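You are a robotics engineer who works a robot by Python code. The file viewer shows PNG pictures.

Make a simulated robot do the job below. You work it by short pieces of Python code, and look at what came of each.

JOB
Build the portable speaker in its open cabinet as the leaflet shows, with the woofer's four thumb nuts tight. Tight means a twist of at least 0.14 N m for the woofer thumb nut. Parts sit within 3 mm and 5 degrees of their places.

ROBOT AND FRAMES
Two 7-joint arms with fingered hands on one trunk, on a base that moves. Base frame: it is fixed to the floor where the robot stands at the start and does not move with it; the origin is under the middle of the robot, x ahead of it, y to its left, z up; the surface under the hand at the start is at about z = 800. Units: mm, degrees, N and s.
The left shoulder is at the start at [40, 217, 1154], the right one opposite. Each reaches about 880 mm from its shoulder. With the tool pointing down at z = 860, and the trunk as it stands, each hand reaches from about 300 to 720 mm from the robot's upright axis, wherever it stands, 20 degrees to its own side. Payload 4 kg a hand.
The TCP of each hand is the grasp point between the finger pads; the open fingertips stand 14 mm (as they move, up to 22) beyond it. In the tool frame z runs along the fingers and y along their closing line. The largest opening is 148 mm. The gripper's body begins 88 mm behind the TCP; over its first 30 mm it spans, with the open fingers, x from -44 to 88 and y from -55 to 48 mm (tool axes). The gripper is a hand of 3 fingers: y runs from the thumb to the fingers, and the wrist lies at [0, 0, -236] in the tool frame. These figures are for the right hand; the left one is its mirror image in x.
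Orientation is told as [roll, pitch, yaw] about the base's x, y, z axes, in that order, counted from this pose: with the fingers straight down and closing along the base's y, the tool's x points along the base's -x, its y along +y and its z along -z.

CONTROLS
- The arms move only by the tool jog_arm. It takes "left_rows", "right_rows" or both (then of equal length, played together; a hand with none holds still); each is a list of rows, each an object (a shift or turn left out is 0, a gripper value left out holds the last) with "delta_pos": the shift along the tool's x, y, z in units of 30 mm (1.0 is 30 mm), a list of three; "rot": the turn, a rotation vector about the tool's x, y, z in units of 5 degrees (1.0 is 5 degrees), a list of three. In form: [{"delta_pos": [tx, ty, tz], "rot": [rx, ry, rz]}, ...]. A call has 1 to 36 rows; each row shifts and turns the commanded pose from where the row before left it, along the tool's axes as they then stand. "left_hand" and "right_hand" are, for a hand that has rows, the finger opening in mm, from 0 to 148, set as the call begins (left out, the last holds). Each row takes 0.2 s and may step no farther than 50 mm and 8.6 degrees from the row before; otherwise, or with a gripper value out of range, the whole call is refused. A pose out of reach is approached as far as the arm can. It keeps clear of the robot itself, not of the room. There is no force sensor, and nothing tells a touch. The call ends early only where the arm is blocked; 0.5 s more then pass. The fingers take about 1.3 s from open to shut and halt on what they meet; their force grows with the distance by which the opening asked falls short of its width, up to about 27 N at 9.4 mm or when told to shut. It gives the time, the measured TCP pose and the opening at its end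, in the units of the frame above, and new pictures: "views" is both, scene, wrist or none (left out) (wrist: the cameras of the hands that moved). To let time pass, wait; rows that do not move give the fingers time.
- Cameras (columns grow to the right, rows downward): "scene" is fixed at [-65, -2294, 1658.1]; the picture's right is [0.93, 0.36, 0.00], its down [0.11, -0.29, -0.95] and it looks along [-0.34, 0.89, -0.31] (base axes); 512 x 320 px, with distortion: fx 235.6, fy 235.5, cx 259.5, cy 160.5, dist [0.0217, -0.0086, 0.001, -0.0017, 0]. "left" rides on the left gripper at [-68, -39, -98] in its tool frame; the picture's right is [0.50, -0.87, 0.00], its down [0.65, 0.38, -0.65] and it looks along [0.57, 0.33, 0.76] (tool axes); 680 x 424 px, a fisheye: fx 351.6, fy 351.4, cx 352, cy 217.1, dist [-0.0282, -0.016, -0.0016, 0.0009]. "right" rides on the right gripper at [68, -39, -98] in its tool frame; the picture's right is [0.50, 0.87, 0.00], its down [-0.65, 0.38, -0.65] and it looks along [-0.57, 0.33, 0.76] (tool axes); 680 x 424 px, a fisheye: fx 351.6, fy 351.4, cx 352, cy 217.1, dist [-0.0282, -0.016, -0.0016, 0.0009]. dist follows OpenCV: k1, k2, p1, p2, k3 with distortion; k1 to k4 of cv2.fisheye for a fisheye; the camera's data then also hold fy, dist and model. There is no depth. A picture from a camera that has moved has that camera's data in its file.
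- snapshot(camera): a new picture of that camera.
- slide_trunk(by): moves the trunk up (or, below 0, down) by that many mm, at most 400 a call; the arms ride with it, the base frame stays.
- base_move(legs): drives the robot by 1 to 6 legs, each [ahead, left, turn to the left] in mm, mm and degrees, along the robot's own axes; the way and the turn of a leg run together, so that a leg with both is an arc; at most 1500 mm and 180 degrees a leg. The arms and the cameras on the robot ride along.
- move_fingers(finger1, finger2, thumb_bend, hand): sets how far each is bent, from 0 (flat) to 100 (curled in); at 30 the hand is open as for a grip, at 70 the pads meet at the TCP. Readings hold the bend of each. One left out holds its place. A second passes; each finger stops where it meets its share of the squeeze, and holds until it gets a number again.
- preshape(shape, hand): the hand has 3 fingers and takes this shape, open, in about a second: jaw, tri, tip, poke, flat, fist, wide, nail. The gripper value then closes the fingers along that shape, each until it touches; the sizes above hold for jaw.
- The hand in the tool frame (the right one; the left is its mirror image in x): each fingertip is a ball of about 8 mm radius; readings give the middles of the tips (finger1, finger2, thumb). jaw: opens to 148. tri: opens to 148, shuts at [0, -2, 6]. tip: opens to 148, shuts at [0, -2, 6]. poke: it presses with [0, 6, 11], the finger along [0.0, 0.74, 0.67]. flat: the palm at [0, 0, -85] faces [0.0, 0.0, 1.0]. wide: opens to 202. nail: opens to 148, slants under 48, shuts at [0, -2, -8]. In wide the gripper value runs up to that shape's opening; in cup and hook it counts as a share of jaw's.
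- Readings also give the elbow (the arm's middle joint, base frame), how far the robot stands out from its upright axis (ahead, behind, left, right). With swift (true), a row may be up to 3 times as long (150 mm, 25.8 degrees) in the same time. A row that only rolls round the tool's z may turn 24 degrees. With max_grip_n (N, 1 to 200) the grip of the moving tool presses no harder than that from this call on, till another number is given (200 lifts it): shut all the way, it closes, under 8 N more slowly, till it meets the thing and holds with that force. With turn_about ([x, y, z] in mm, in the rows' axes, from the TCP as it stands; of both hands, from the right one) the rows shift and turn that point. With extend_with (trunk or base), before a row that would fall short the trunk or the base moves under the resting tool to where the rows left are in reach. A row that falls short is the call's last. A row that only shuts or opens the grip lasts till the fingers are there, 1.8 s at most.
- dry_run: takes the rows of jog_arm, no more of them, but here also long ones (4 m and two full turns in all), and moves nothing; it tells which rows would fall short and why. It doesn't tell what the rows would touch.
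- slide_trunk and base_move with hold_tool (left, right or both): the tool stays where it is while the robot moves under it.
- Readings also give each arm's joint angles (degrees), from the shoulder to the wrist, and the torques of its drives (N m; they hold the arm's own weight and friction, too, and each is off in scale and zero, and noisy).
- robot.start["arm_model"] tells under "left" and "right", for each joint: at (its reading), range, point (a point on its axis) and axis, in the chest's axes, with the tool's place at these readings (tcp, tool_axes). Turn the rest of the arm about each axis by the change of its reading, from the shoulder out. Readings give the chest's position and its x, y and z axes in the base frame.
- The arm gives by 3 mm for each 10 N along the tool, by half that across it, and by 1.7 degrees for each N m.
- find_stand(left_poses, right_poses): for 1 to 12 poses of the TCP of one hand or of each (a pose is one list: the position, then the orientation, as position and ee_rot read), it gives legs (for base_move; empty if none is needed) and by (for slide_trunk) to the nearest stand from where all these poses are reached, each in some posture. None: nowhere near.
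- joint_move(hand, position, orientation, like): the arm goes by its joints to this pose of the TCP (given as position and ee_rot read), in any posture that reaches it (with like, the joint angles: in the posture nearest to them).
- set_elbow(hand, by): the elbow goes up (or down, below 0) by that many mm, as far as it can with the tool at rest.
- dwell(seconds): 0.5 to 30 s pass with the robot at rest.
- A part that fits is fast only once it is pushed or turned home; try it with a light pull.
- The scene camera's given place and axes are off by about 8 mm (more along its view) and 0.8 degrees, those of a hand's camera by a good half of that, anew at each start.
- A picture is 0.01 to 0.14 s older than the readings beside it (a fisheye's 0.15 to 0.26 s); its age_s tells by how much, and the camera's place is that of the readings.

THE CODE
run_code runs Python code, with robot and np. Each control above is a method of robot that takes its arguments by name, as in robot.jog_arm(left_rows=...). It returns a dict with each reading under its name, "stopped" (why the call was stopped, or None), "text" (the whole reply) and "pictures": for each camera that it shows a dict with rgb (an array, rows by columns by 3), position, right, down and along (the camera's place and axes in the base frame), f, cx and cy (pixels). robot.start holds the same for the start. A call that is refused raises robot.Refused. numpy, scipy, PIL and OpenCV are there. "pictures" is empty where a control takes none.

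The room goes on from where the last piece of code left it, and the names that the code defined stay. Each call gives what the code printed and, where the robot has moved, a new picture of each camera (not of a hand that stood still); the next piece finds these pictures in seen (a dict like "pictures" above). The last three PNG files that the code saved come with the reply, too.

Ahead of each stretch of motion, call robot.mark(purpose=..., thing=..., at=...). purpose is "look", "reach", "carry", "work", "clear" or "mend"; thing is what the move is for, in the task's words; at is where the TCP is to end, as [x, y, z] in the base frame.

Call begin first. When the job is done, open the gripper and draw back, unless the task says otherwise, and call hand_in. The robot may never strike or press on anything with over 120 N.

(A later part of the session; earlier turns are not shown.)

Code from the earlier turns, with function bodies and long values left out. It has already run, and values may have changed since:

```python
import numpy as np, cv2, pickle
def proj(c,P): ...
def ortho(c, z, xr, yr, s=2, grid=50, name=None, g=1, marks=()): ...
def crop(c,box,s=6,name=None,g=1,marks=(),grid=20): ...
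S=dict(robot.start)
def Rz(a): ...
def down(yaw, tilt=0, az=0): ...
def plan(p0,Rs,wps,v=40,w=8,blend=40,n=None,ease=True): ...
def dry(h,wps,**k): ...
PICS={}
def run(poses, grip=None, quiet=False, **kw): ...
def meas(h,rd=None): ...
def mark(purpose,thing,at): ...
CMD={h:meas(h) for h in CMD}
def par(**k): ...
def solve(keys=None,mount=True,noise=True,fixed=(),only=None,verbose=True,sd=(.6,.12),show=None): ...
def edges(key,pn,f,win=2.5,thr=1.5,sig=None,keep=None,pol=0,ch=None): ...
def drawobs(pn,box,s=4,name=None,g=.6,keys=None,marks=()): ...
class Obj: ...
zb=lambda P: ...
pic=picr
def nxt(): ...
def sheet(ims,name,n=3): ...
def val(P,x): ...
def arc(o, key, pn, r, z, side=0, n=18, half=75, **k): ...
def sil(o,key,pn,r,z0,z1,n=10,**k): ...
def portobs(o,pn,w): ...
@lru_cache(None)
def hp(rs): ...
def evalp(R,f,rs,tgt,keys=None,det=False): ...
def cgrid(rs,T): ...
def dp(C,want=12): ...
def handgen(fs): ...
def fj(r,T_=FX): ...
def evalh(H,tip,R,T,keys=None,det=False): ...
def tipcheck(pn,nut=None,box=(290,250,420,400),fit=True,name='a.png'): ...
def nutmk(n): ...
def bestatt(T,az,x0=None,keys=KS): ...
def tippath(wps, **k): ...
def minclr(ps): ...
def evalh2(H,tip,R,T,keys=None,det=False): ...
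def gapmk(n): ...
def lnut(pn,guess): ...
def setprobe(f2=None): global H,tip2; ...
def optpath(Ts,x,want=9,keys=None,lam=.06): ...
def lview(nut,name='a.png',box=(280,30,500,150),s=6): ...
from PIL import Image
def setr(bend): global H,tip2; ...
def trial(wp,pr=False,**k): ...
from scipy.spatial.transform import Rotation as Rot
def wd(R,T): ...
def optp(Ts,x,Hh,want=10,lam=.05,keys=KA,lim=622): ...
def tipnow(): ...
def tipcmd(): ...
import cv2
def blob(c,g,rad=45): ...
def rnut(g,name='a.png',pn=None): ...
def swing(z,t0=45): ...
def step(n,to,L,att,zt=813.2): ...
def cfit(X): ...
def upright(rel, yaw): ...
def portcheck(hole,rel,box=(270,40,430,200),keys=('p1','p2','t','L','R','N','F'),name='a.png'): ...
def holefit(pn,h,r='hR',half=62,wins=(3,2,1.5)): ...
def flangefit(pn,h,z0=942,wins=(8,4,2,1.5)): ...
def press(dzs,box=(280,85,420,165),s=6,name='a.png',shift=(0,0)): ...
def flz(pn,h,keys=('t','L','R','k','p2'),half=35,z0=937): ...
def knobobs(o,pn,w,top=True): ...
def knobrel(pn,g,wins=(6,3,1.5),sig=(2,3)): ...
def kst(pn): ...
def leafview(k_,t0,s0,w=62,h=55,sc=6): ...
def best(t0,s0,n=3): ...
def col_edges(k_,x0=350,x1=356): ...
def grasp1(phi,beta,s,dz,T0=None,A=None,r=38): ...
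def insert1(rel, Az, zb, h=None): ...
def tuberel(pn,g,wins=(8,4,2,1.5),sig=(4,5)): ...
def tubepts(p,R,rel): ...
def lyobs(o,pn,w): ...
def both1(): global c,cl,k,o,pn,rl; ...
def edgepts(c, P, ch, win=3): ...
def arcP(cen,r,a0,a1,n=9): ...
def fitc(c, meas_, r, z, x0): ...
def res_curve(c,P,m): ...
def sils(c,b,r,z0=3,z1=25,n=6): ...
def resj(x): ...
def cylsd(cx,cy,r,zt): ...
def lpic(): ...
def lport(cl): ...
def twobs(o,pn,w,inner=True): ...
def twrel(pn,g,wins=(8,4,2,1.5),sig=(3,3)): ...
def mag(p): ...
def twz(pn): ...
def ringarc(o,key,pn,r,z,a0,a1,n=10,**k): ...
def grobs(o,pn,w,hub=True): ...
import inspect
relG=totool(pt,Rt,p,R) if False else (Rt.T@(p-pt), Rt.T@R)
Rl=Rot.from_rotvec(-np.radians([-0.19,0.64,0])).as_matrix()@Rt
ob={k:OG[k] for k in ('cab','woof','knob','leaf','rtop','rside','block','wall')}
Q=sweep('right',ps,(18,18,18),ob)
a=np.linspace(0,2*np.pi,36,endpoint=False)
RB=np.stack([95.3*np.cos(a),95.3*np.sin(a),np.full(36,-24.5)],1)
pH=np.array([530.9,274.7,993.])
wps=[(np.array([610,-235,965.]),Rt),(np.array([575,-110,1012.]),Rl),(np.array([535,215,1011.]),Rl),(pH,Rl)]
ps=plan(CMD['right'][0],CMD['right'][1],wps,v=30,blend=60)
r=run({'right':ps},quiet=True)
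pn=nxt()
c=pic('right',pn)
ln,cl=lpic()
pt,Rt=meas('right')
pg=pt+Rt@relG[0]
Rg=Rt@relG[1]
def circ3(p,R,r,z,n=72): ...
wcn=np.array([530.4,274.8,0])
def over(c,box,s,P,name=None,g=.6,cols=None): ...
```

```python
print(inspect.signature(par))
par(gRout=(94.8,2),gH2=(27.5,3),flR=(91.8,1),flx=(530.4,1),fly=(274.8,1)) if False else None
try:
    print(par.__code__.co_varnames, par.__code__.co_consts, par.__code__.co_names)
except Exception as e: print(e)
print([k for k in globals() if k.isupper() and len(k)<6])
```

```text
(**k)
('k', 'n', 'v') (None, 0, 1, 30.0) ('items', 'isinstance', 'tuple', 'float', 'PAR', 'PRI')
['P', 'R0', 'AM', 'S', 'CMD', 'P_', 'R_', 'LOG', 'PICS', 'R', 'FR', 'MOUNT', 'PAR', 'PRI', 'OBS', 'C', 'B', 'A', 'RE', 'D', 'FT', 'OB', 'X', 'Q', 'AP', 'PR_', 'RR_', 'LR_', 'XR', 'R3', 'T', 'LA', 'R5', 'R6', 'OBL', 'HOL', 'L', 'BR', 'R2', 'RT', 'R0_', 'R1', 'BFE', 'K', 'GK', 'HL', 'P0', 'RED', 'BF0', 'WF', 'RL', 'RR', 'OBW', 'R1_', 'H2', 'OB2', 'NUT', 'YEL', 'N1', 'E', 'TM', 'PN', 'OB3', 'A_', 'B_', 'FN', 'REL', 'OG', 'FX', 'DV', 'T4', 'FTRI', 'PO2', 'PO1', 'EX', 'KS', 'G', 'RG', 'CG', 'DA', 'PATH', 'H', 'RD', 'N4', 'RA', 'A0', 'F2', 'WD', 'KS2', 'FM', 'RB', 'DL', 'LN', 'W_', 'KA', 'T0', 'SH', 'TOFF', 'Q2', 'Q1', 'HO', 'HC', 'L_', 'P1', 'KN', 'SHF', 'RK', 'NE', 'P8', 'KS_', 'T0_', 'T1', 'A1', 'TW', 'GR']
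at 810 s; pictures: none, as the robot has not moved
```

```python
par(gRout=(94.8,2.),gH2=(27.5,3.),flR=(91.6,1.),flx=(530.4,1.),fly=(274.8,1.))
def flobs(ln,w):
    cp=PICS[ln]['position']; a0=np.arctan2(cp[1]-274.8,cp[0]-530.4)
    a=a0+np.radians(np.linspace(-72,72,30))
    edges('fl_t',ln,lambda P:np.stack([P['flx']+P['flR']*np.cos(a),P['fly']+P['flR']*np.sin(a),np.full(len(a),944.5)],1),win=w,thr=1.5)
    edges('fl_b',ln,lambda P:np.stack([P['flx']+P['flR']*np.cos(a),P['fly']+P['flR']*np.sin(a),np.full(len(a),938)],1),win=w,thr=1.5)
def globs(o,ln,w):
    ringarc(o,'lt',ln,'gRout',0,-80,80,24,win=w,thr=1.5)
    ringarc(o,'lf1',ln,'gRout',0,85,130,8,win=w,thr=1.5)
    ringarc(o,'lf2',ln,'gRout',0,-130,-85,8,win=w,thr=1.5)
    p,R=o.pose(); cl_=R.T@(PICS[ln]['position']-p); a=np.arctan2(cl_[1],cl_[0])+np.radians(np.linspace(-75,75,24))
    o.edge('lb',ln,lambda P:np.stack([P['gRout']*np.cos(a),P['gRout']*np.sin(a),np.full(len(a),-P['gH2'])],1),win=w,thr=1.0)
def gribobs(o,pn,w):
    p,R=o.pose(); cl_=R.T@(PICS[pn]['position']-p); a0=np.arctan2(cl_[1],cl_[0])
    for nm,(x0,x1) in dict(i1=(50,90),i2=(-90,-50)).items():
        a=a0+np.radians(np.linspace(x0,x1,12))
        o.edge(nm,pn,lambda P,a=a:np.stack([P['gR']*np.cos(a),P['gR']*np.sin(a),np.full(len(a),-P['gH2'])],1),win=w,thr=2)
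o5=Obj('gr5',pg,Rg,sig=(3,1.5))
for w in (2.5,1.5):
    grobs(o5,pn,w); globs(o5,ln,w); flobs(ln,w)
    solve(keys=lambda k:k[1] in(pn,ln) and (k[0].startswith('gr5') or k[0].startswith('fl_')),mount=False,noise=False,only=lambda n:n.startswith('gr5') or n in('gRout','gH2','flR','flx','fly','gR'),verbose=w==1.5)
p,R=o5.pose(); print(p.round(2),Rot.from_matrix(R).as_rotvec(degrees=True).round(2),(p-pt).round(2))
drawobs(ln,(320,80,480,280),6,'g_a9.png',keys=lambda k:k[0].startswith('gr5') or k[0].startswith('fl_'))
```

```text
flR=91.4(0.5) flx=530.0(0.3) fly=273.5(0.6) gH2=29.0(0.4) gR=93.1(0.2) gRout=93.8(0.2) gr5_rx=-0.1(0.1) gr5_ry=-0.4(0.1) gr5_rz=0.4(1.0) gr5_x=530.5(0.2) gr5_y=277.8(0.1) gr5_z=996.1(0.1)

rms 0.38 bad: []
[530.55 277.81 996.1 ] [ 0.13 -0.18 -2.04] [-0.62  0.01  0.8 ]
at 810 s; pictures: g_a9.png
```

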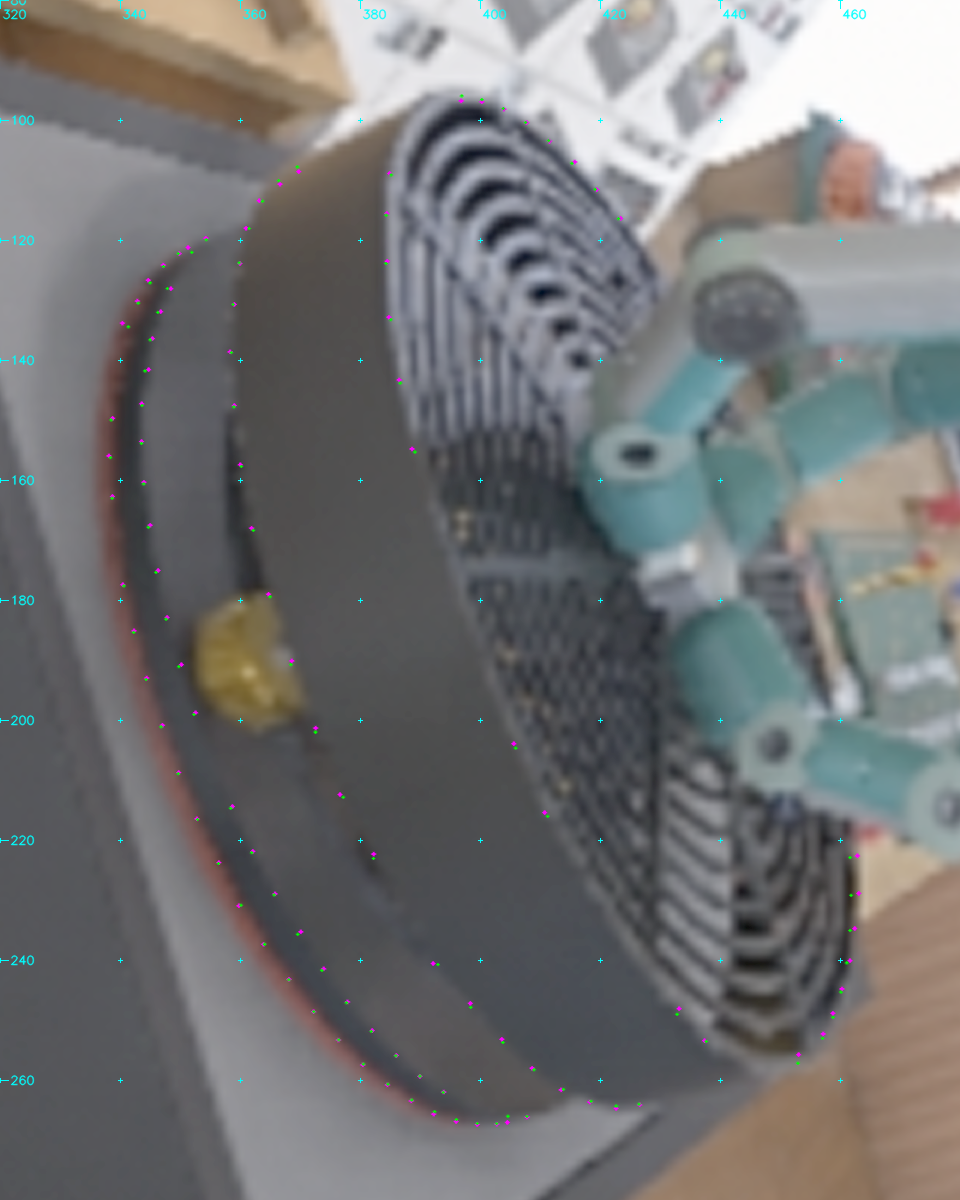

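```python
p_,R_=CMD['right']
t1=p_+[-0.2,-2.0,-7]
r=run({'right':[(p_+(t1-p_)*[1,1,.4],R_),(t1,R_),(t1,R_)]},quiet=True); print(r['stopped'],meas('right')[0].round(1))
m=meas('right')[0]; want=np.array([530.9,274.5])
e=want-m[:2]; print(e)
if np.abs(e).max()<1.6:
    t2=t1+[e[0]*.7,e[1]*.7,0]+[0,0,976.5-m[2]]
    r=run({'right':[(t1+(t2-t1)*[1,1,.35],R_),(t1+(t2-t1)*[1,1,.7],R_),(t2,R_),(t2,R_)]},quiet=True); print(r['stopped'],meas('right')[0].round(1))
pn=nxt(); c=pic('right',pn); ln,cl=lpic()
crop(cl,(320,80,480,280),6,name='g_b1.png',g=.6,grid=20); print(pn,ln,S['right_fingertips'])
```

```text
None [530.9 274.9 989.1]
[ 0.01825138 -0.4154215 ]
None [530.8 272.3 976.6]
r225 l85 [[14.7, 8.9, -9.0], [-14.4, 8.4, -10.0], [-0.1, -17.5, -9.4]]
at 813 s; pictures: scene, right, g_b1.png
```

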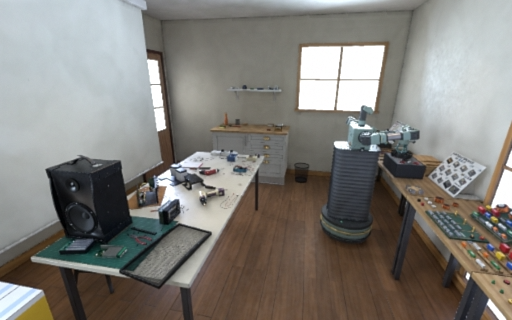

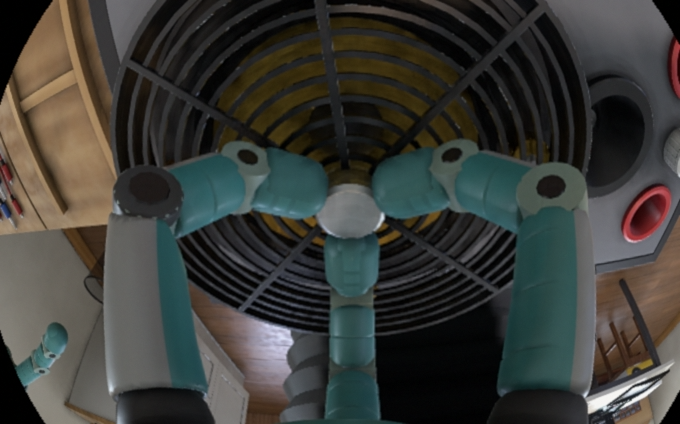

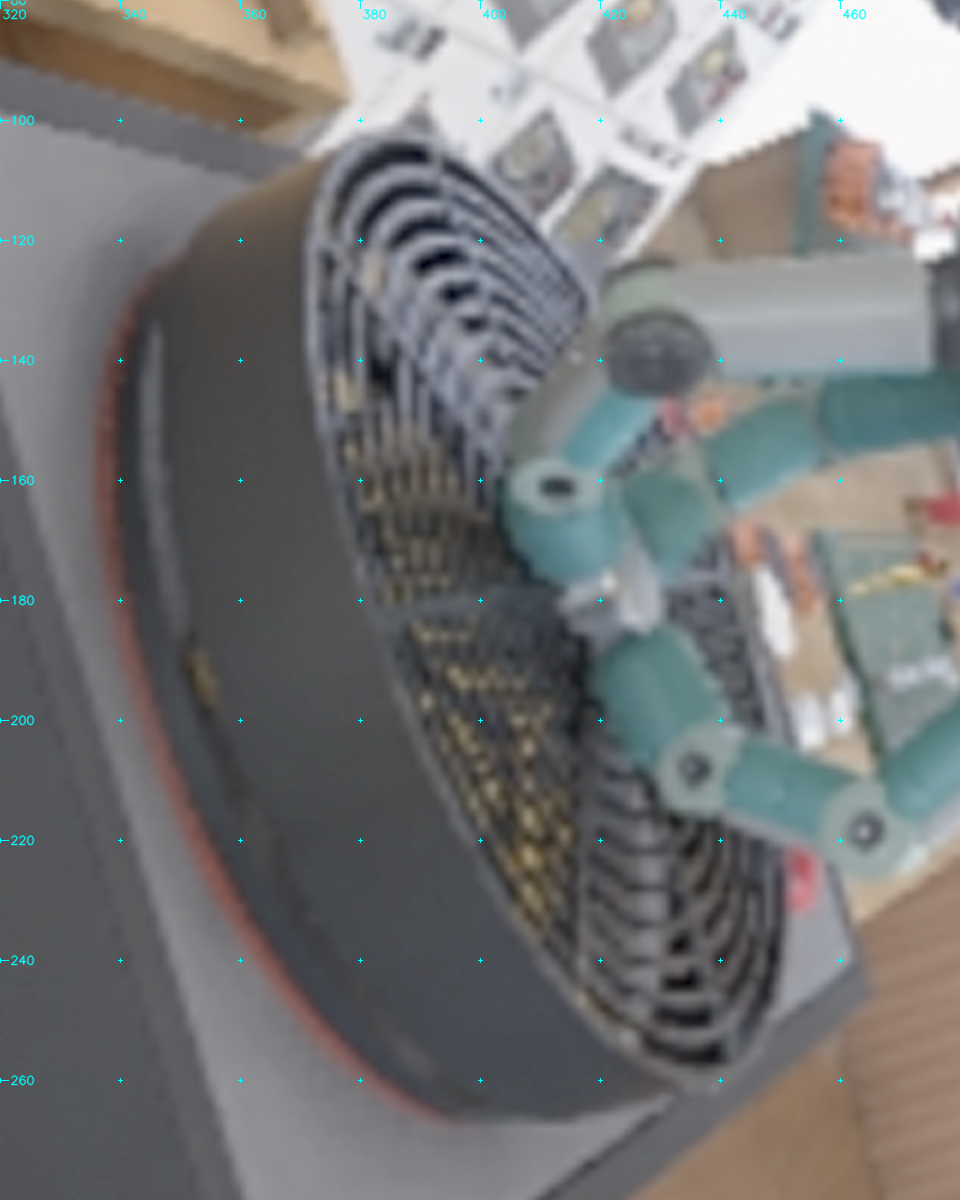

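```python
def gfit(nm,pn,ln,p0,R0_=None,ws=(3,2,1.5),right=True):
    o=Obj(nm,p0,np.eye(3) if R0_ is None else R0_,sig=(3,2.))
    for w in ws:
        if right: grobs(o,pn,w)
        if ln: globs(o,ln,w)
        solve(keys=lambda k:k[1] in(pn,ln) and k[0].startswith(nm),mount=False,noise=False,only=lambda n:n.startswith(nm),verbose=w==ws[-1])
    p,R=o.pose(); print(p.round(2),'normal tilt',np.degrees(R[:2,2]).round(2),'ring bottom centre',(p-29*R[:,2]).round(2)); return o
pt,Rt=meas('right'); print(pt.round(2),Rot.from_matrix(Rt@down(145).T).as_rotvec(degrees=True).round(2),CMD['right'][0])
o6=gfit('gr6',pn,ln,pt+[-.6,0,.8])
o6r=gfit('gr6r',pn,None,pt+[-.6,0,.8])
p,R=o6.pose()
over(c,(0,0,680,340),2.4,[circ3(p,R,93.1,0),circ3(p,R,93.1,-29),circ3(wcn,np.eye(3),91.8,944.5),circ3(np.array([529.9,134,0]),np.eye(3),37.4,941),np.vstack([circ3(np.array([587.9,64.7,0]),np.eye(3),26,939.5,36),circ3(np.array([471.4,65.1,0]),np.eye(3),26,939.5,36),circ3(np.array([529,63,0]),np.eye(3),14,955.8,24)])],'g_b2.png',g=.5)
drawobs(ln,(320,80,480,280),6,'g_b3.png',keys=lambda k:k[0].startswith('gr6'))
```

```text
[530.84 272.29 976.6 ] [ 0.24 -0.53 -0.1 ] [530.71277596 272.40920495 973.4       ]
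gr6_rx=0.4(0.1) gr6_ry=0.3(0.1) gr6_rz=0.3(1.1) gr6_x=530.9(0.1) gr6_y=272.7(0.1) gr6_z=977.3(0.1)

rms 0.37 bad: []
[530.86 272.71 977.34] normal tilt [ 0.28 -0.42] ring bottom centre [530.72 272.92 948.34]
gr6r_rx=0.5(0.1) gr6r_ry=0.2(0.1) gr6r_rz=0.4(1.2) gr6r_x=530.8(0.1) gr6r_y=272.7(0.1) gr6r_z=977.3(0.1)

rms 0.16 bad: []
[530.81 272.67 977.3 ] normal tilt [ 0.25 -0.49] ring bottom centre [530.69 272.92 948.3 ]
at 813 s; pictures: g_b2.png, g_b3.png
```

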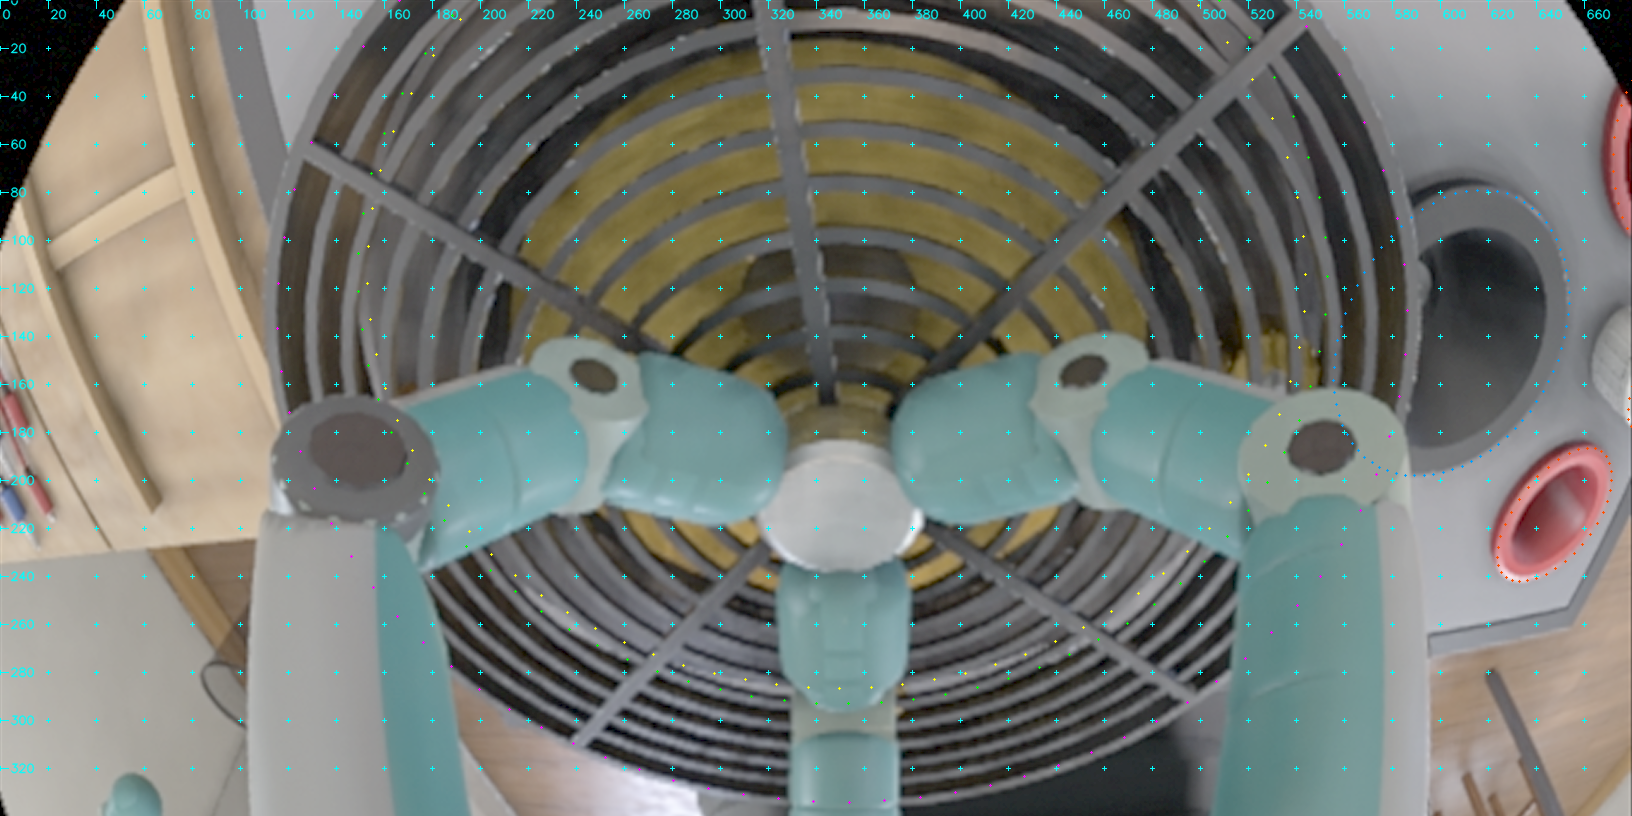

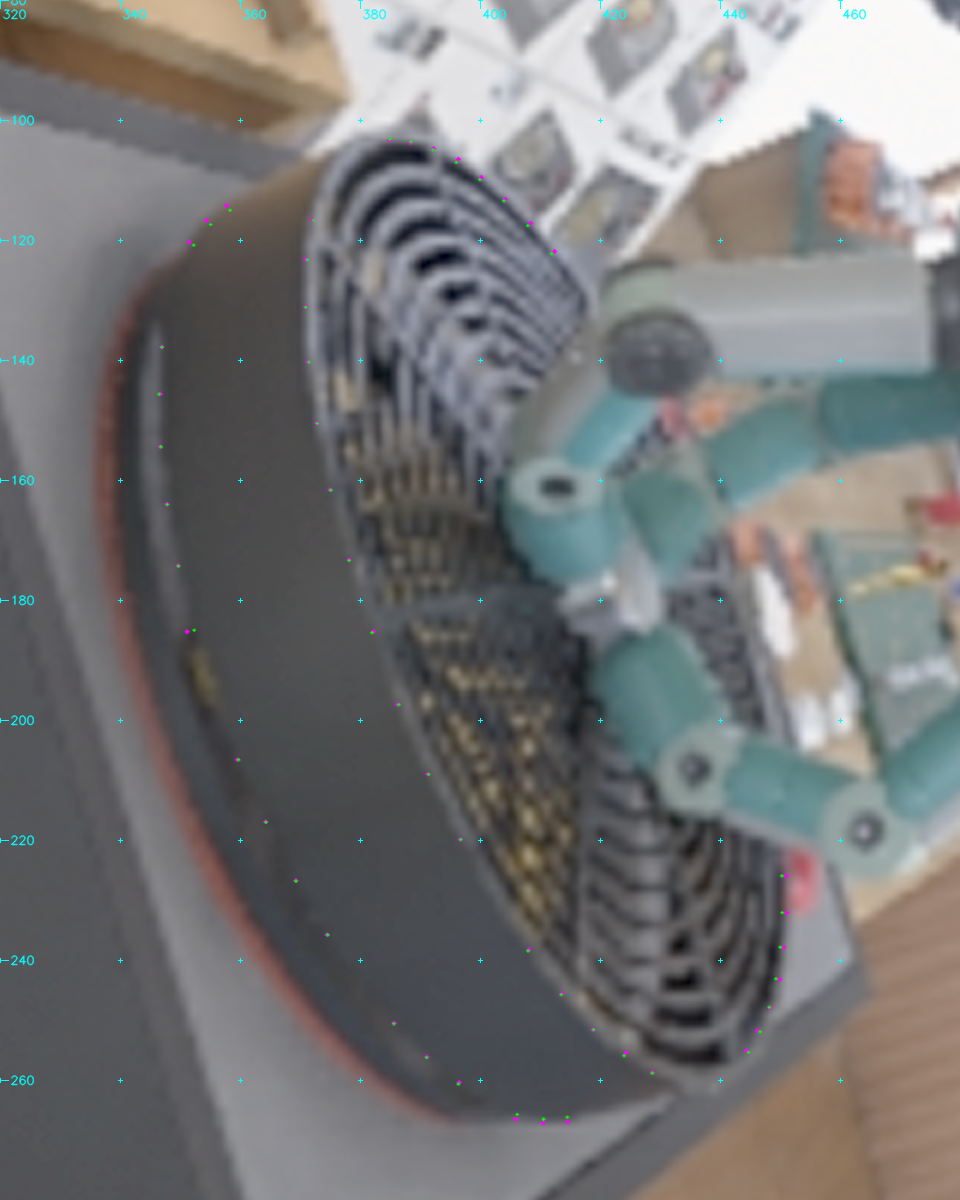

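```python
def spokeyaw(c,p,R,pr=True):
    g=c['rgb'].astype(float).mean(2)
    out=[]
    for k in range(8):
        best=[]
        for rr in (50,60,70,80,88):
            an=np.radians(k*45+np.linspace(-8,8,65))
            P=p+np.stack([rr*np.cos(an),rr*np.sin(an),0*an],1)@Rz(0).T
            uv=np.array(proj(c,P)).reshape(-1,2); best.append(uv)
        out.append(best)
    return out
im=ortho(c,p[2],(p[0]-100,p[0]+100),(p[1]-100,p[1]+100),s=5,grid=20,name='g_b4.png',g=.55,marks=[p+np.array([rr*np.cos(k*np.pi/4),rr*np.sin(k*np.pi/4),0]) for k in range(8) for rr in (30,60,90)])
```

```text
at 813 s; pictures: g_b4.png
```

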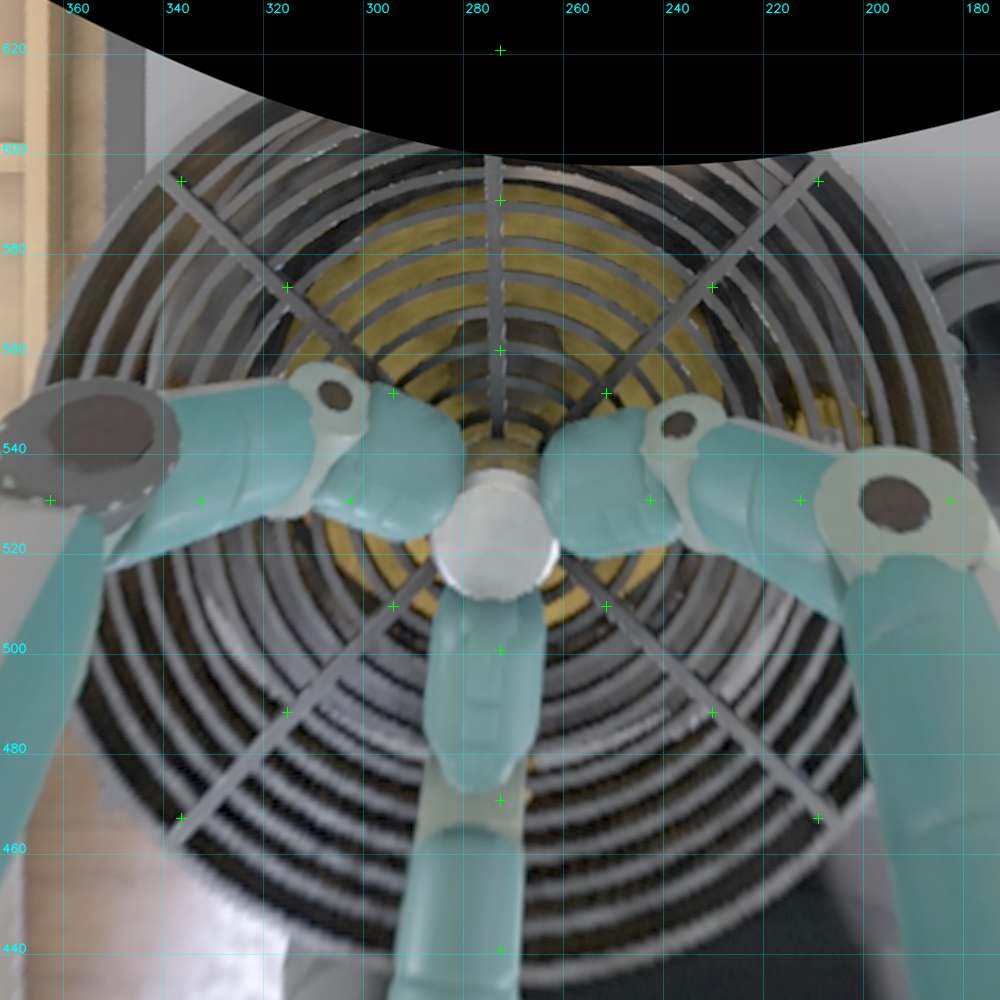

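```python
p_,R_=CMD['right']
R1g=Rz(-1.3)@R_
t1=p_+[-0.3,2.4,-1.0]
r=run({'right':[(t1,R1g),(t1,R1g)]},quiet=True); m=meas('right')[0]; print(r['stopped'],m.round(1))
e=np.array([530.5,274.6])-m[:2]; print(e)
t2=t1+[0,0,969.5-m[2]]+[*(np.clip(e,-1,1)*.4),0]
r=run({'right':[(t1+(t2-t1)*.5,R1g),(t2,R1g),(t2,R1g)]},quiet=True); print(r['stopped'],meas('right')[0].round(1),S['right_fingertips'])
pn=nxt(); c=pic('right',pn); ln,cl=lpic()
pt,Rt=meas('right')
o7=gfit('gr7',pn,ln,pt+[-.3,0,.8])
crop(cl,(320,80,480,280),6,name='g_b5.png',g=.6,grid=20); print(pn,ln)
```

```text
None [529.2 276.3 974.2]
[ 1.30819823 -1.71687776]
None [529.7 274.6 969.7] [[14.7, 8.9, -9.0], [-14.4, 8.4, -10.0], [-0.1, -17.5, -9.4]]
gr7_rx=0.8(0.1) gr7_ry=-0.0(0.1) gr7_rz=-0.7(1.0) gr7_x=530.0(0.1) gr7_y=274.5(0.1) gr7_z=970.1(0.1)

rms 0.51 bad: [(('gr7:lf1', 'l86'), 0.8)]
[529.98 274.48 970.11] normal tilt [-0.01 -0.78] ring bottom centre [529.98 274.87 941.11]
r226 l86
at 814 s; pictures: scene, right, g_b5.png
```

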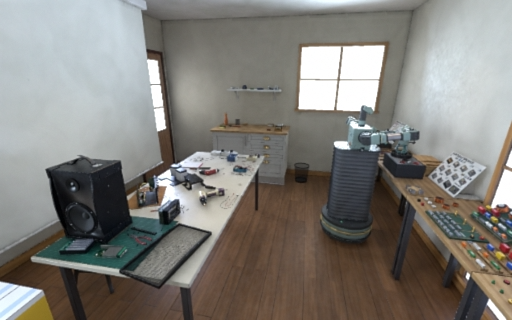

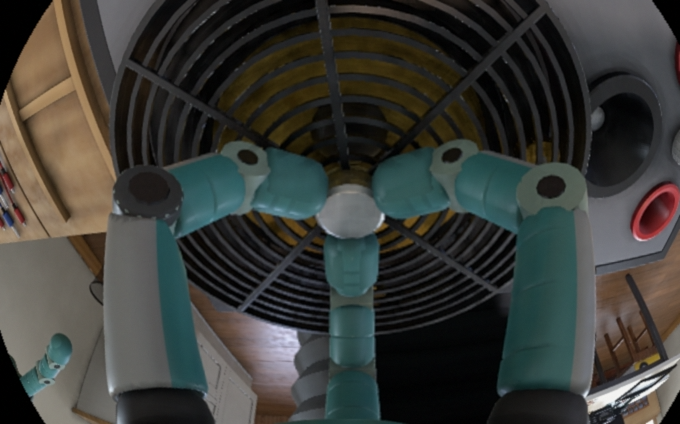

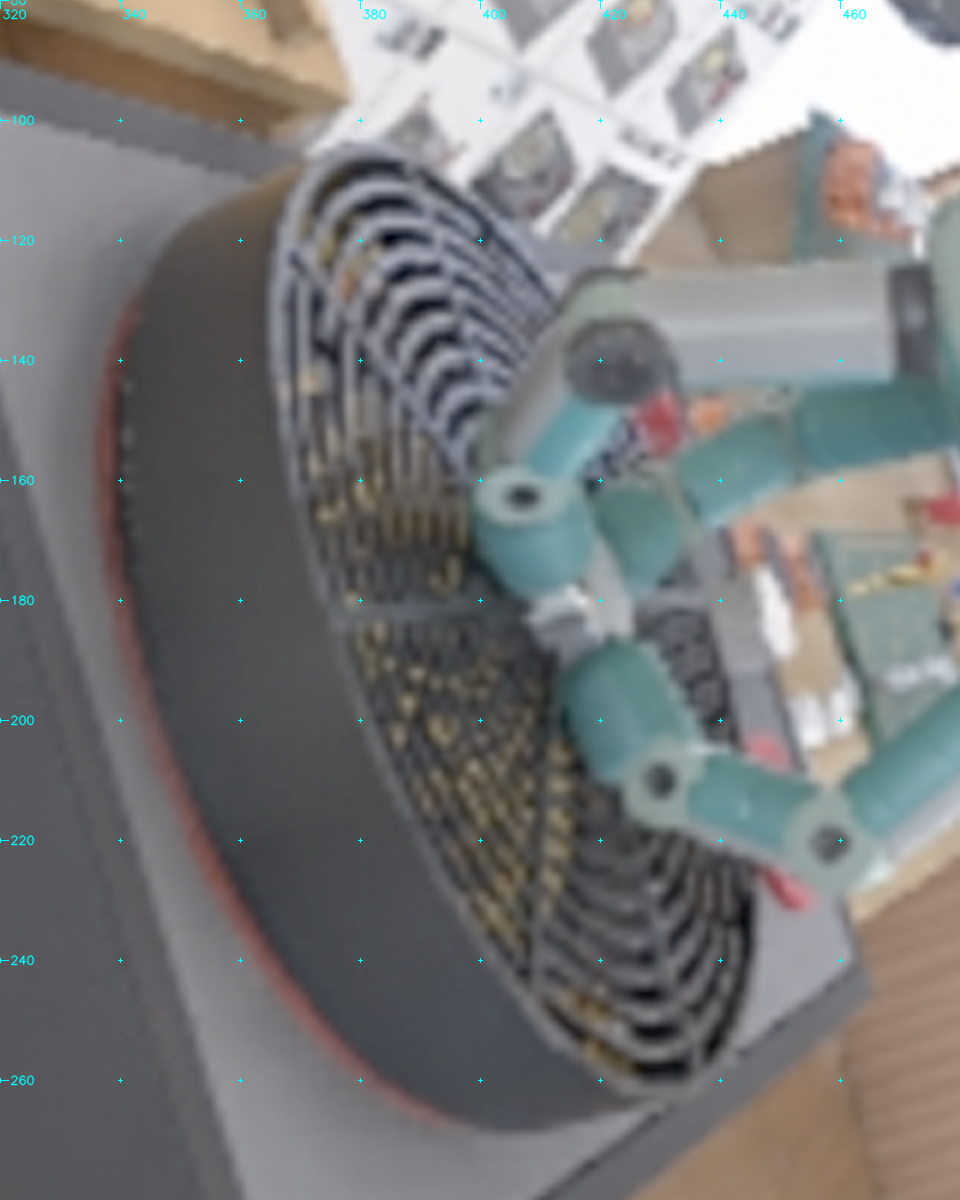

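```python
p_,R_=CMD['right']; print(p_)
t1=p_+[0.4,0.2,-9]
r=run({'right':[(p_+(t1-p_)*s,R_) for s in (.33,.66,1,1)]},quiet=True); print(r['stopped'],meas('right')[0].round(1),S['right_fingertips'],S['right_joint torques'])
pn=nxt(); c=pic('right',pn); ln,cl=lpic()
pt,Rt=meas('right')
o8=gfit('gr8',pn,ln,pt+[0,0,.8])
crop(cl,(320,80,480,280),6,name='g_b6.png',g=.6,grid=20); print(pn,ln)
```

```text
[530.81277596 274.40920495 967.7       ]
None [531.4 274.9 964.2] [[14.7, 8.9, -9.0], [-14.4, 8.4, -10.0], [-0.1, -17.5, -9.4]] [13.24, 0.0, 5.38, -0.79, -0.46, -0.4, -0.02]
gr8_rx=0.3(0.1) gr8_ry=-0.2(0.1) gr8_rz=3.6(1.0) gr8_x=531.9(0.2) gr8_y=275.2(0.1) gr8_z=965.6(0.1)

rms 0.56 bad: [(('gr8:lf1', 'l87'), 1.4)]
[531.91 275.18 965.64] normal tilt [-0.15 -0.35] ring bottom centre [531.98 275.35 936.64]
r227 l87
at 815 s; pictures: scene, right, g_b6.png
```

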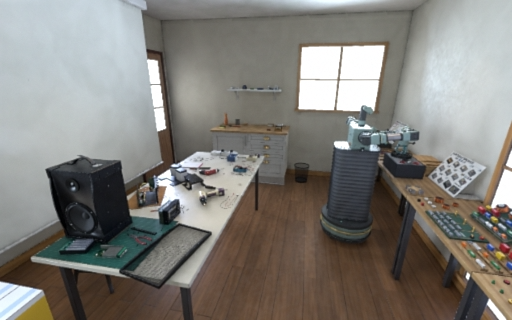

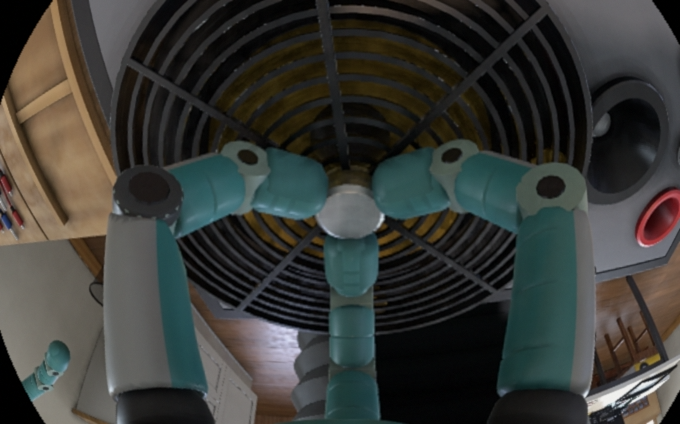

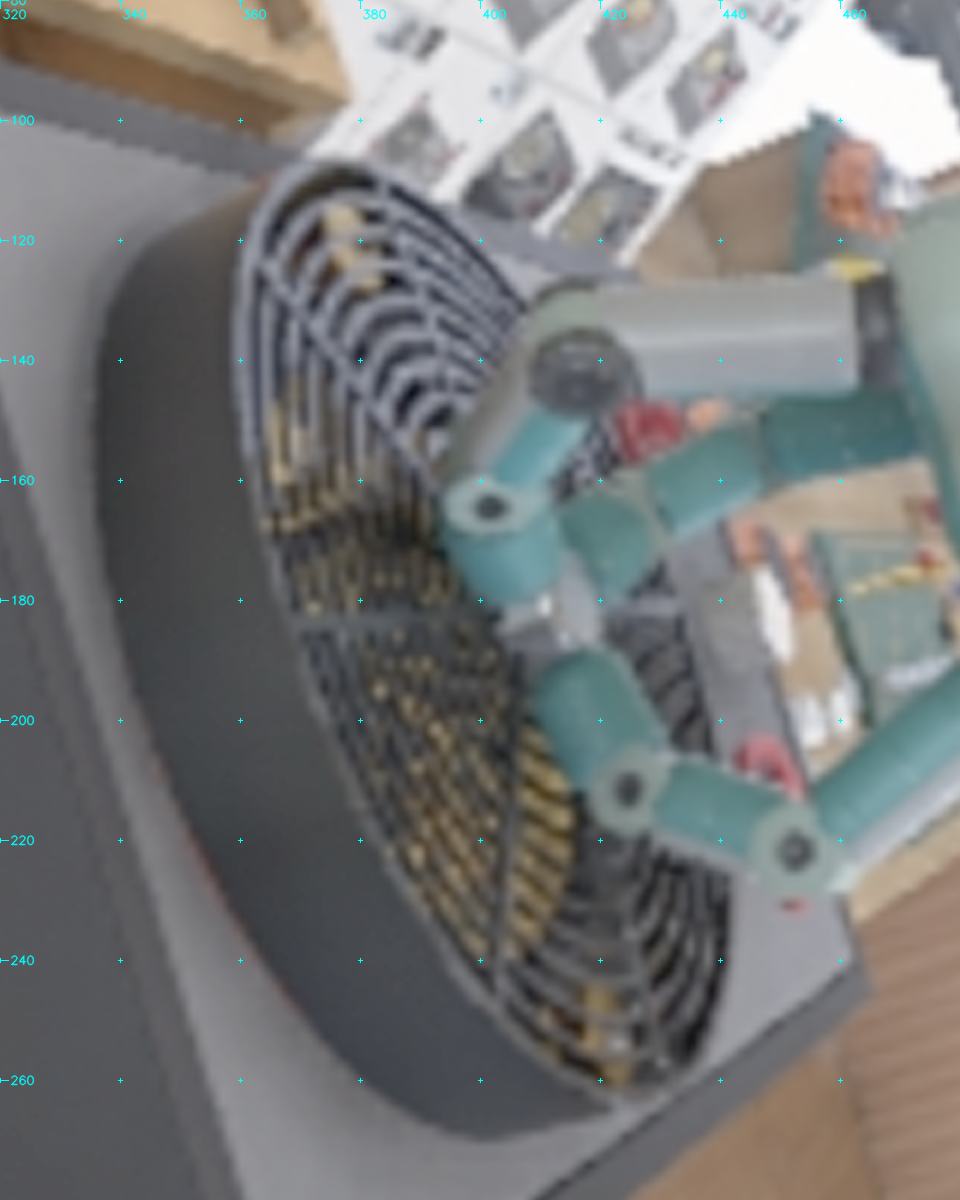

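```python
mark('work','grille',[530.6,274.8,962.5])
p_,R_=CMD['right']
t1=p_+[-0.6,0,-8]
r=run({'right':[(p_+(t1-p_)*s,R_) for s in (.33,.66,1,1)]},quiet=True); print(r['stopped'],meas('right')[0].round(1),S['right_fingertips'],S['right_joint torques'])
pn=nxt(); c=pic('right',pn); ln,cl=lpic()
pt,Rt=meas('right')
o9=gfit('gr9',pn,ln,pt+[0,0,1.2])
im1=crop(PICS['l87'],(320,80,480,280),5,g=.6,grid=20); im2=crop(cl,(320,80,480,280),5,g=.6,grid=20); sheet([im1,im2],'g_b7.png',2); print(pn,ln)
```

```text
None [530.2 276.2 963.1] [[14.9, 7.9, -10.3], [-14.0, 7.5, -10.1], [0.5, -17.8, -9.6]] [8.52, -0.21, 2.35, 0.33, -0.62, -0.63, 0.03]
gr9_rx=0.0(0.1) gr9_ry=-0.1(0.1) gr9_rz=-0.2(1.1) gr9_x=530.2(0.1) gr9_y=276.3(0.1) gr9_z=964.5(0.1)

rms 0.41 bad: []
[530.16 276.34 964.49] normal tilt [-0.09 -0.05] ring bottom centre [530.21 276.36 935.49]
r228 l88
at 816 s; pictures: scene, g_b7.png
```

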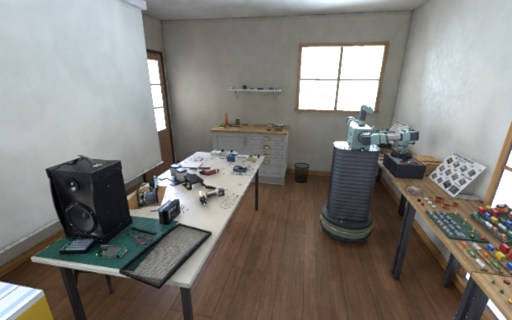

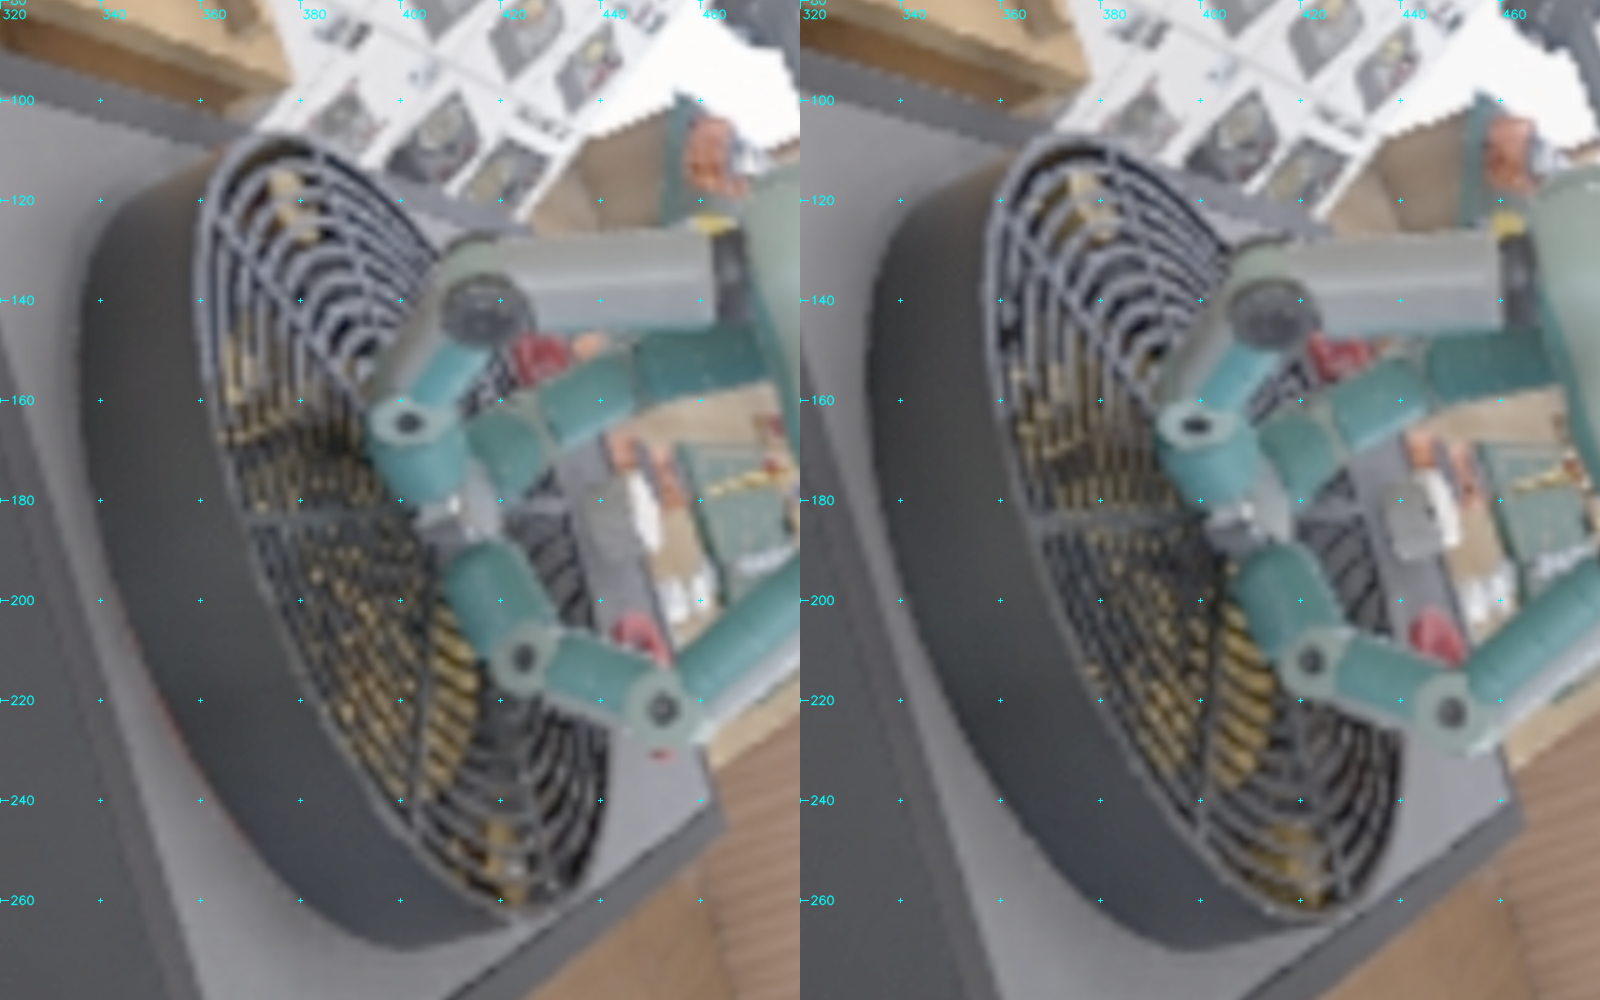

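```python
p_,R_=CMD['right']; print(p_)
t1=p_+[0.2,-1.0,-6]
r=run({'right':[(p_+(t1-p_)*s,R_) for s in (.5,1,1)]},quiet=True); print(r['stopped'],meas('right')[0].round(1),S['right_fingertips'],S['right_joint torques'])
pn=nxt(); c=pic('right',pn); ln,cl=lpic(); pt,Rt=meas('right')
o10=gfit('gra',pn,ln,pt+[0,0,1.4]); im1=crop(cl,(320,80,480,280),5,g=.6,grid=20)
t2=np.array([t1[0]+.2,t1[1],968.5])
r=run({'right':[(t1+(t2-t1)*s,R_) for s in (.25,.5,.7,.85,1,1)]},quiet=True); print(r['stopped'],meas('right')[0].round(1),S['right_fingertips'],S['right_joint torques'])
pn=nxt(); c=pic('right',pn); ln,cl=lpic(); pt,Rt=meas('right')
o11=gfit('grb',pn,ln,pt+[0,0,1.2])
im2=crop(cl,(320,80,480,280),5,g=.6,grid=20); sheet([im1,im2],'g_b8.png',2); print(pn,ln)
```

```text
[530.61277596 274.60920495 950.7       ]
None [529.2 275.1 961.9] [[14.5, 7.8, -11.3], [-15.0, 8.3, -11.1], [0.5, -17.8, -9.6]] [3.92, -0.19, -2.09, -0.6, -0.91, -0.68, -0.03]
gra_rx=0.2(0.1) gra_ry=0.0(0.1) gra_rz=0.2(0.8) gra_x=529.3(0.1) gra_y=275.4(0.1) gra_z=964.1(0.1)

rms 0.44 bad: []
[529.33 275.4  964.15] normal tilt [ 0.02 -0.16] ring bottom centre [529.32 275.48 935.15]
None [529.5 274.1 971.5] [[15.2, 7.9, -8.5], [-14.6, 8.0, -9.7], [0.5, -17.6, -8.3]] [16.09, 1.06, 6.82, -1.15, -0.48, -0.12, -0.13]
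grb_rx=0.3(0.1) grb_ry=-0.1(0.1) grb_rz=-0.5(1.1) grb_x=530.3(0.1) grb_y=274.6(0.1) grb_z=971.3(0.1)

rms 0.62 bad: [(('grb:lt', 'l90'), 0.8), (('grb:lf1', 'l90'), 0.9), (('grb:lb', 'l90'), 0.8)]
[530.32 274.63 971.33] normal tilt [-0.14 -0.33] ring bottom centre [530.39 274.8  942.33]
r230 l90
at 818 s; pictures: scene, right, g_b8.png
```

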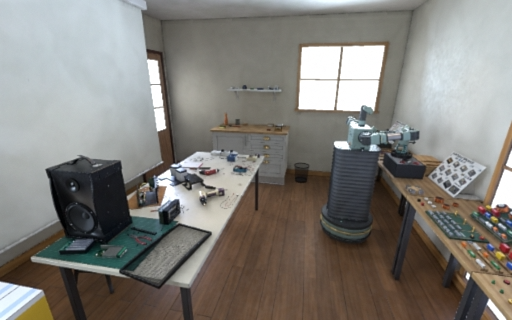

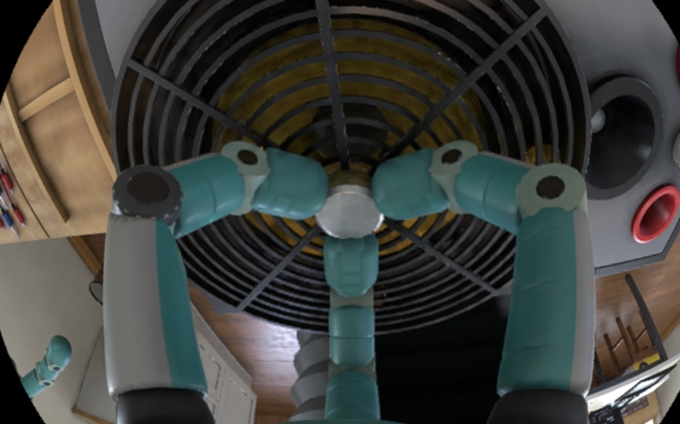

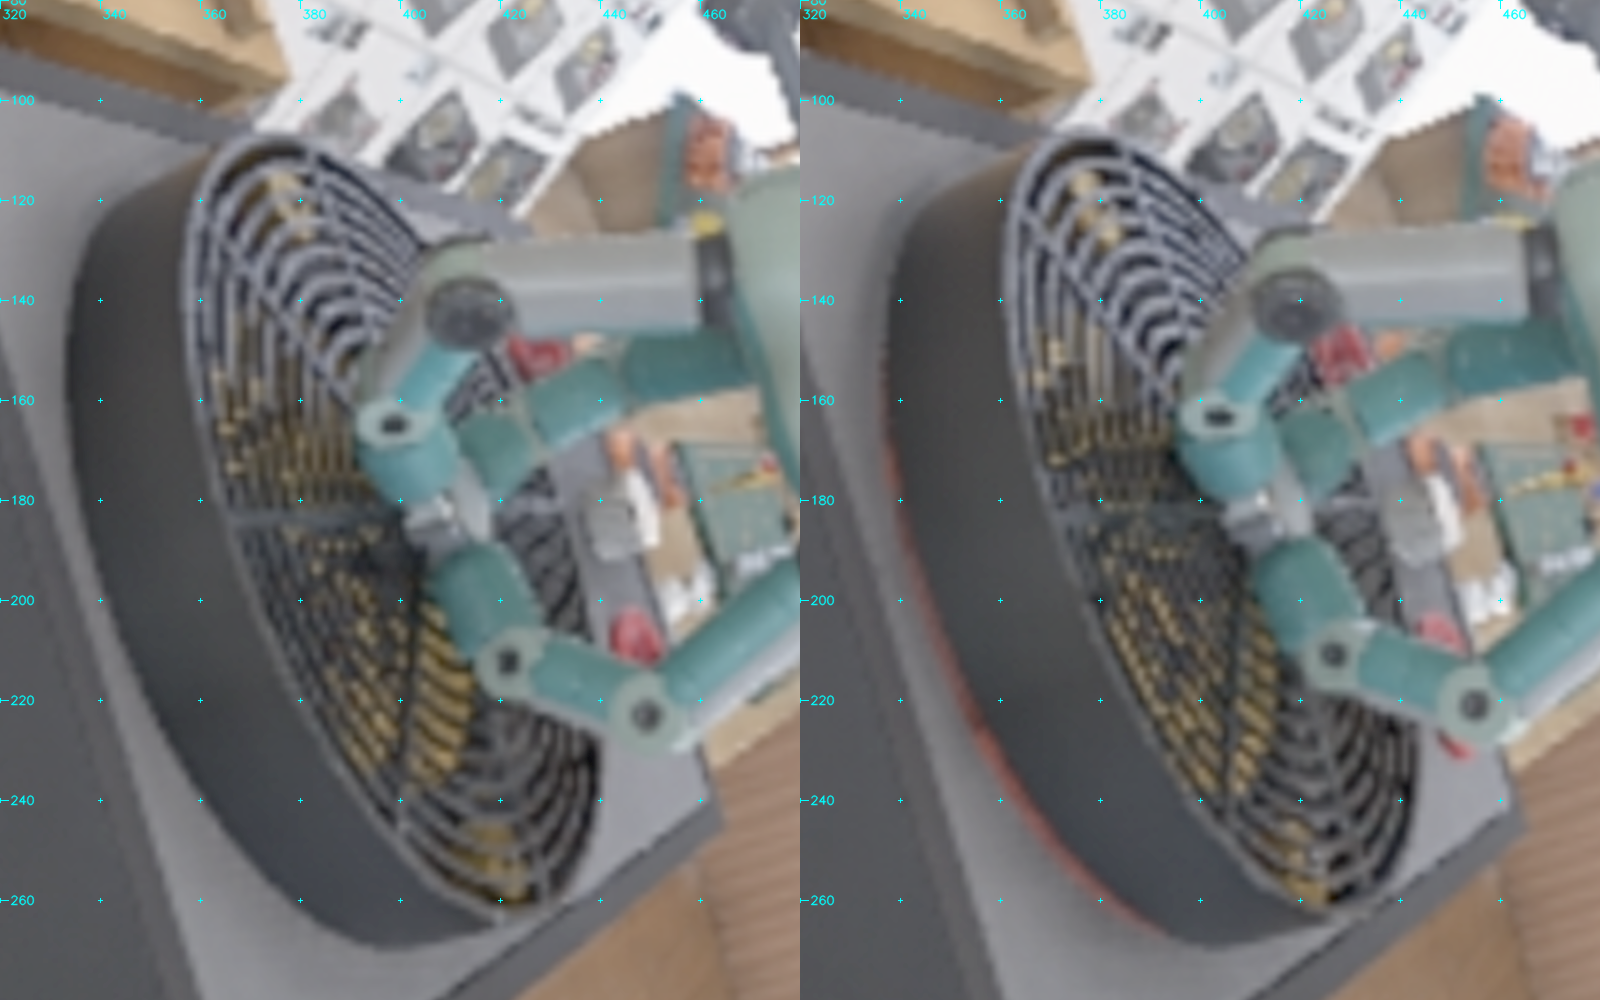

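```python
def leafP(t,s): return np.array([724+.5*s,t,803+.866*s])
def bestleaf(t,s,n=5):
    out=[]
    for k,c_ in PICS.items():
        if not (k.startswith('r') or k.startswith('l')): continue
        try:
            P=np.array([leafP(t,s),leafP(t+10,s),leafP(t,s+10)])
            if (P[0]-c_['position'])@c_['along']<=0: continue
            uv=np.array(proj(c_,P)).reshape(-1,2)
            if not(30<uv[0,0]<650 and 25<uv[0,1]<400): continue
            d1,d2=uv[1]-uv[0],uv[2]-uv[0]
            out.append((round(float(np.sqrt(abs(d1[0]*d2[1]-d1[1]*d2[0])))/10,2),k,uv[0].round().tolist()))
        except Exception as e: pass
    return sorted(out,reverse=True)[:n]
print(bestleaf(30,55,12)); print(bestleaf(-70,55,12))
```

```text
[(1.95, 'r113', [318.0, 149.0]), (1.95, 'r112', [317.0, 147.0]), (1.87, 'r111', [355.0, 88.0]), (1.72, 'r121', [248.0, 359.0]), (1.71, 'r110', [357.0, 98.0]), (1.64, 'r119', [407.0, 204.0]), (1.56, 'r120', [348.0, 258.0]), (1.55, 'r118', [412.0, 231.0]), (1.51, 'r115', [377.0, 93.0]), (1.42, 'r114', [379.0, 155.0]), (1.4, 'r196', [44.0, 121.0]), (1.3, 'r195', [48.0, 121.0])]
[(2.35, 'r5', [143.0, 130.0]), (2.35, 'r4', [142.0, 131.0]), (1.82, 'r122', [229.0, 251.0]), (1.81, 'r123', [229.0, 334.0]), (1.67, 'r121', [218.0, 163.0]), (1.6, 'r126', [308.0, 368.0]), (1.56, 'r127', [312.0, 351.0]), (1.54, 'r146', [262.0, 304.0]), (1.44, 'r159', [157.0, 322.0]), (1.42, 'r160', [161.0, 299.0]), (1.41, 'r3', [224.0, 52.0]), (1.33, 'r145', [283.0, 243.0])]
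at 818 s; pictures: none, as the robot has not moved
```

```python
ims=[leafview(k,t0,s0,w=75,h=65,sc=4) for k,t0,s0 in [('r113',30,55),('r111',30,55),('r121',30,55),('r5',-70,55),('r122',-70,55),('r123',-70,55)]]
sheet(ims,'g_leaf.png',3)
```

```text
at 818 s; pictures: g_leaf.png
```

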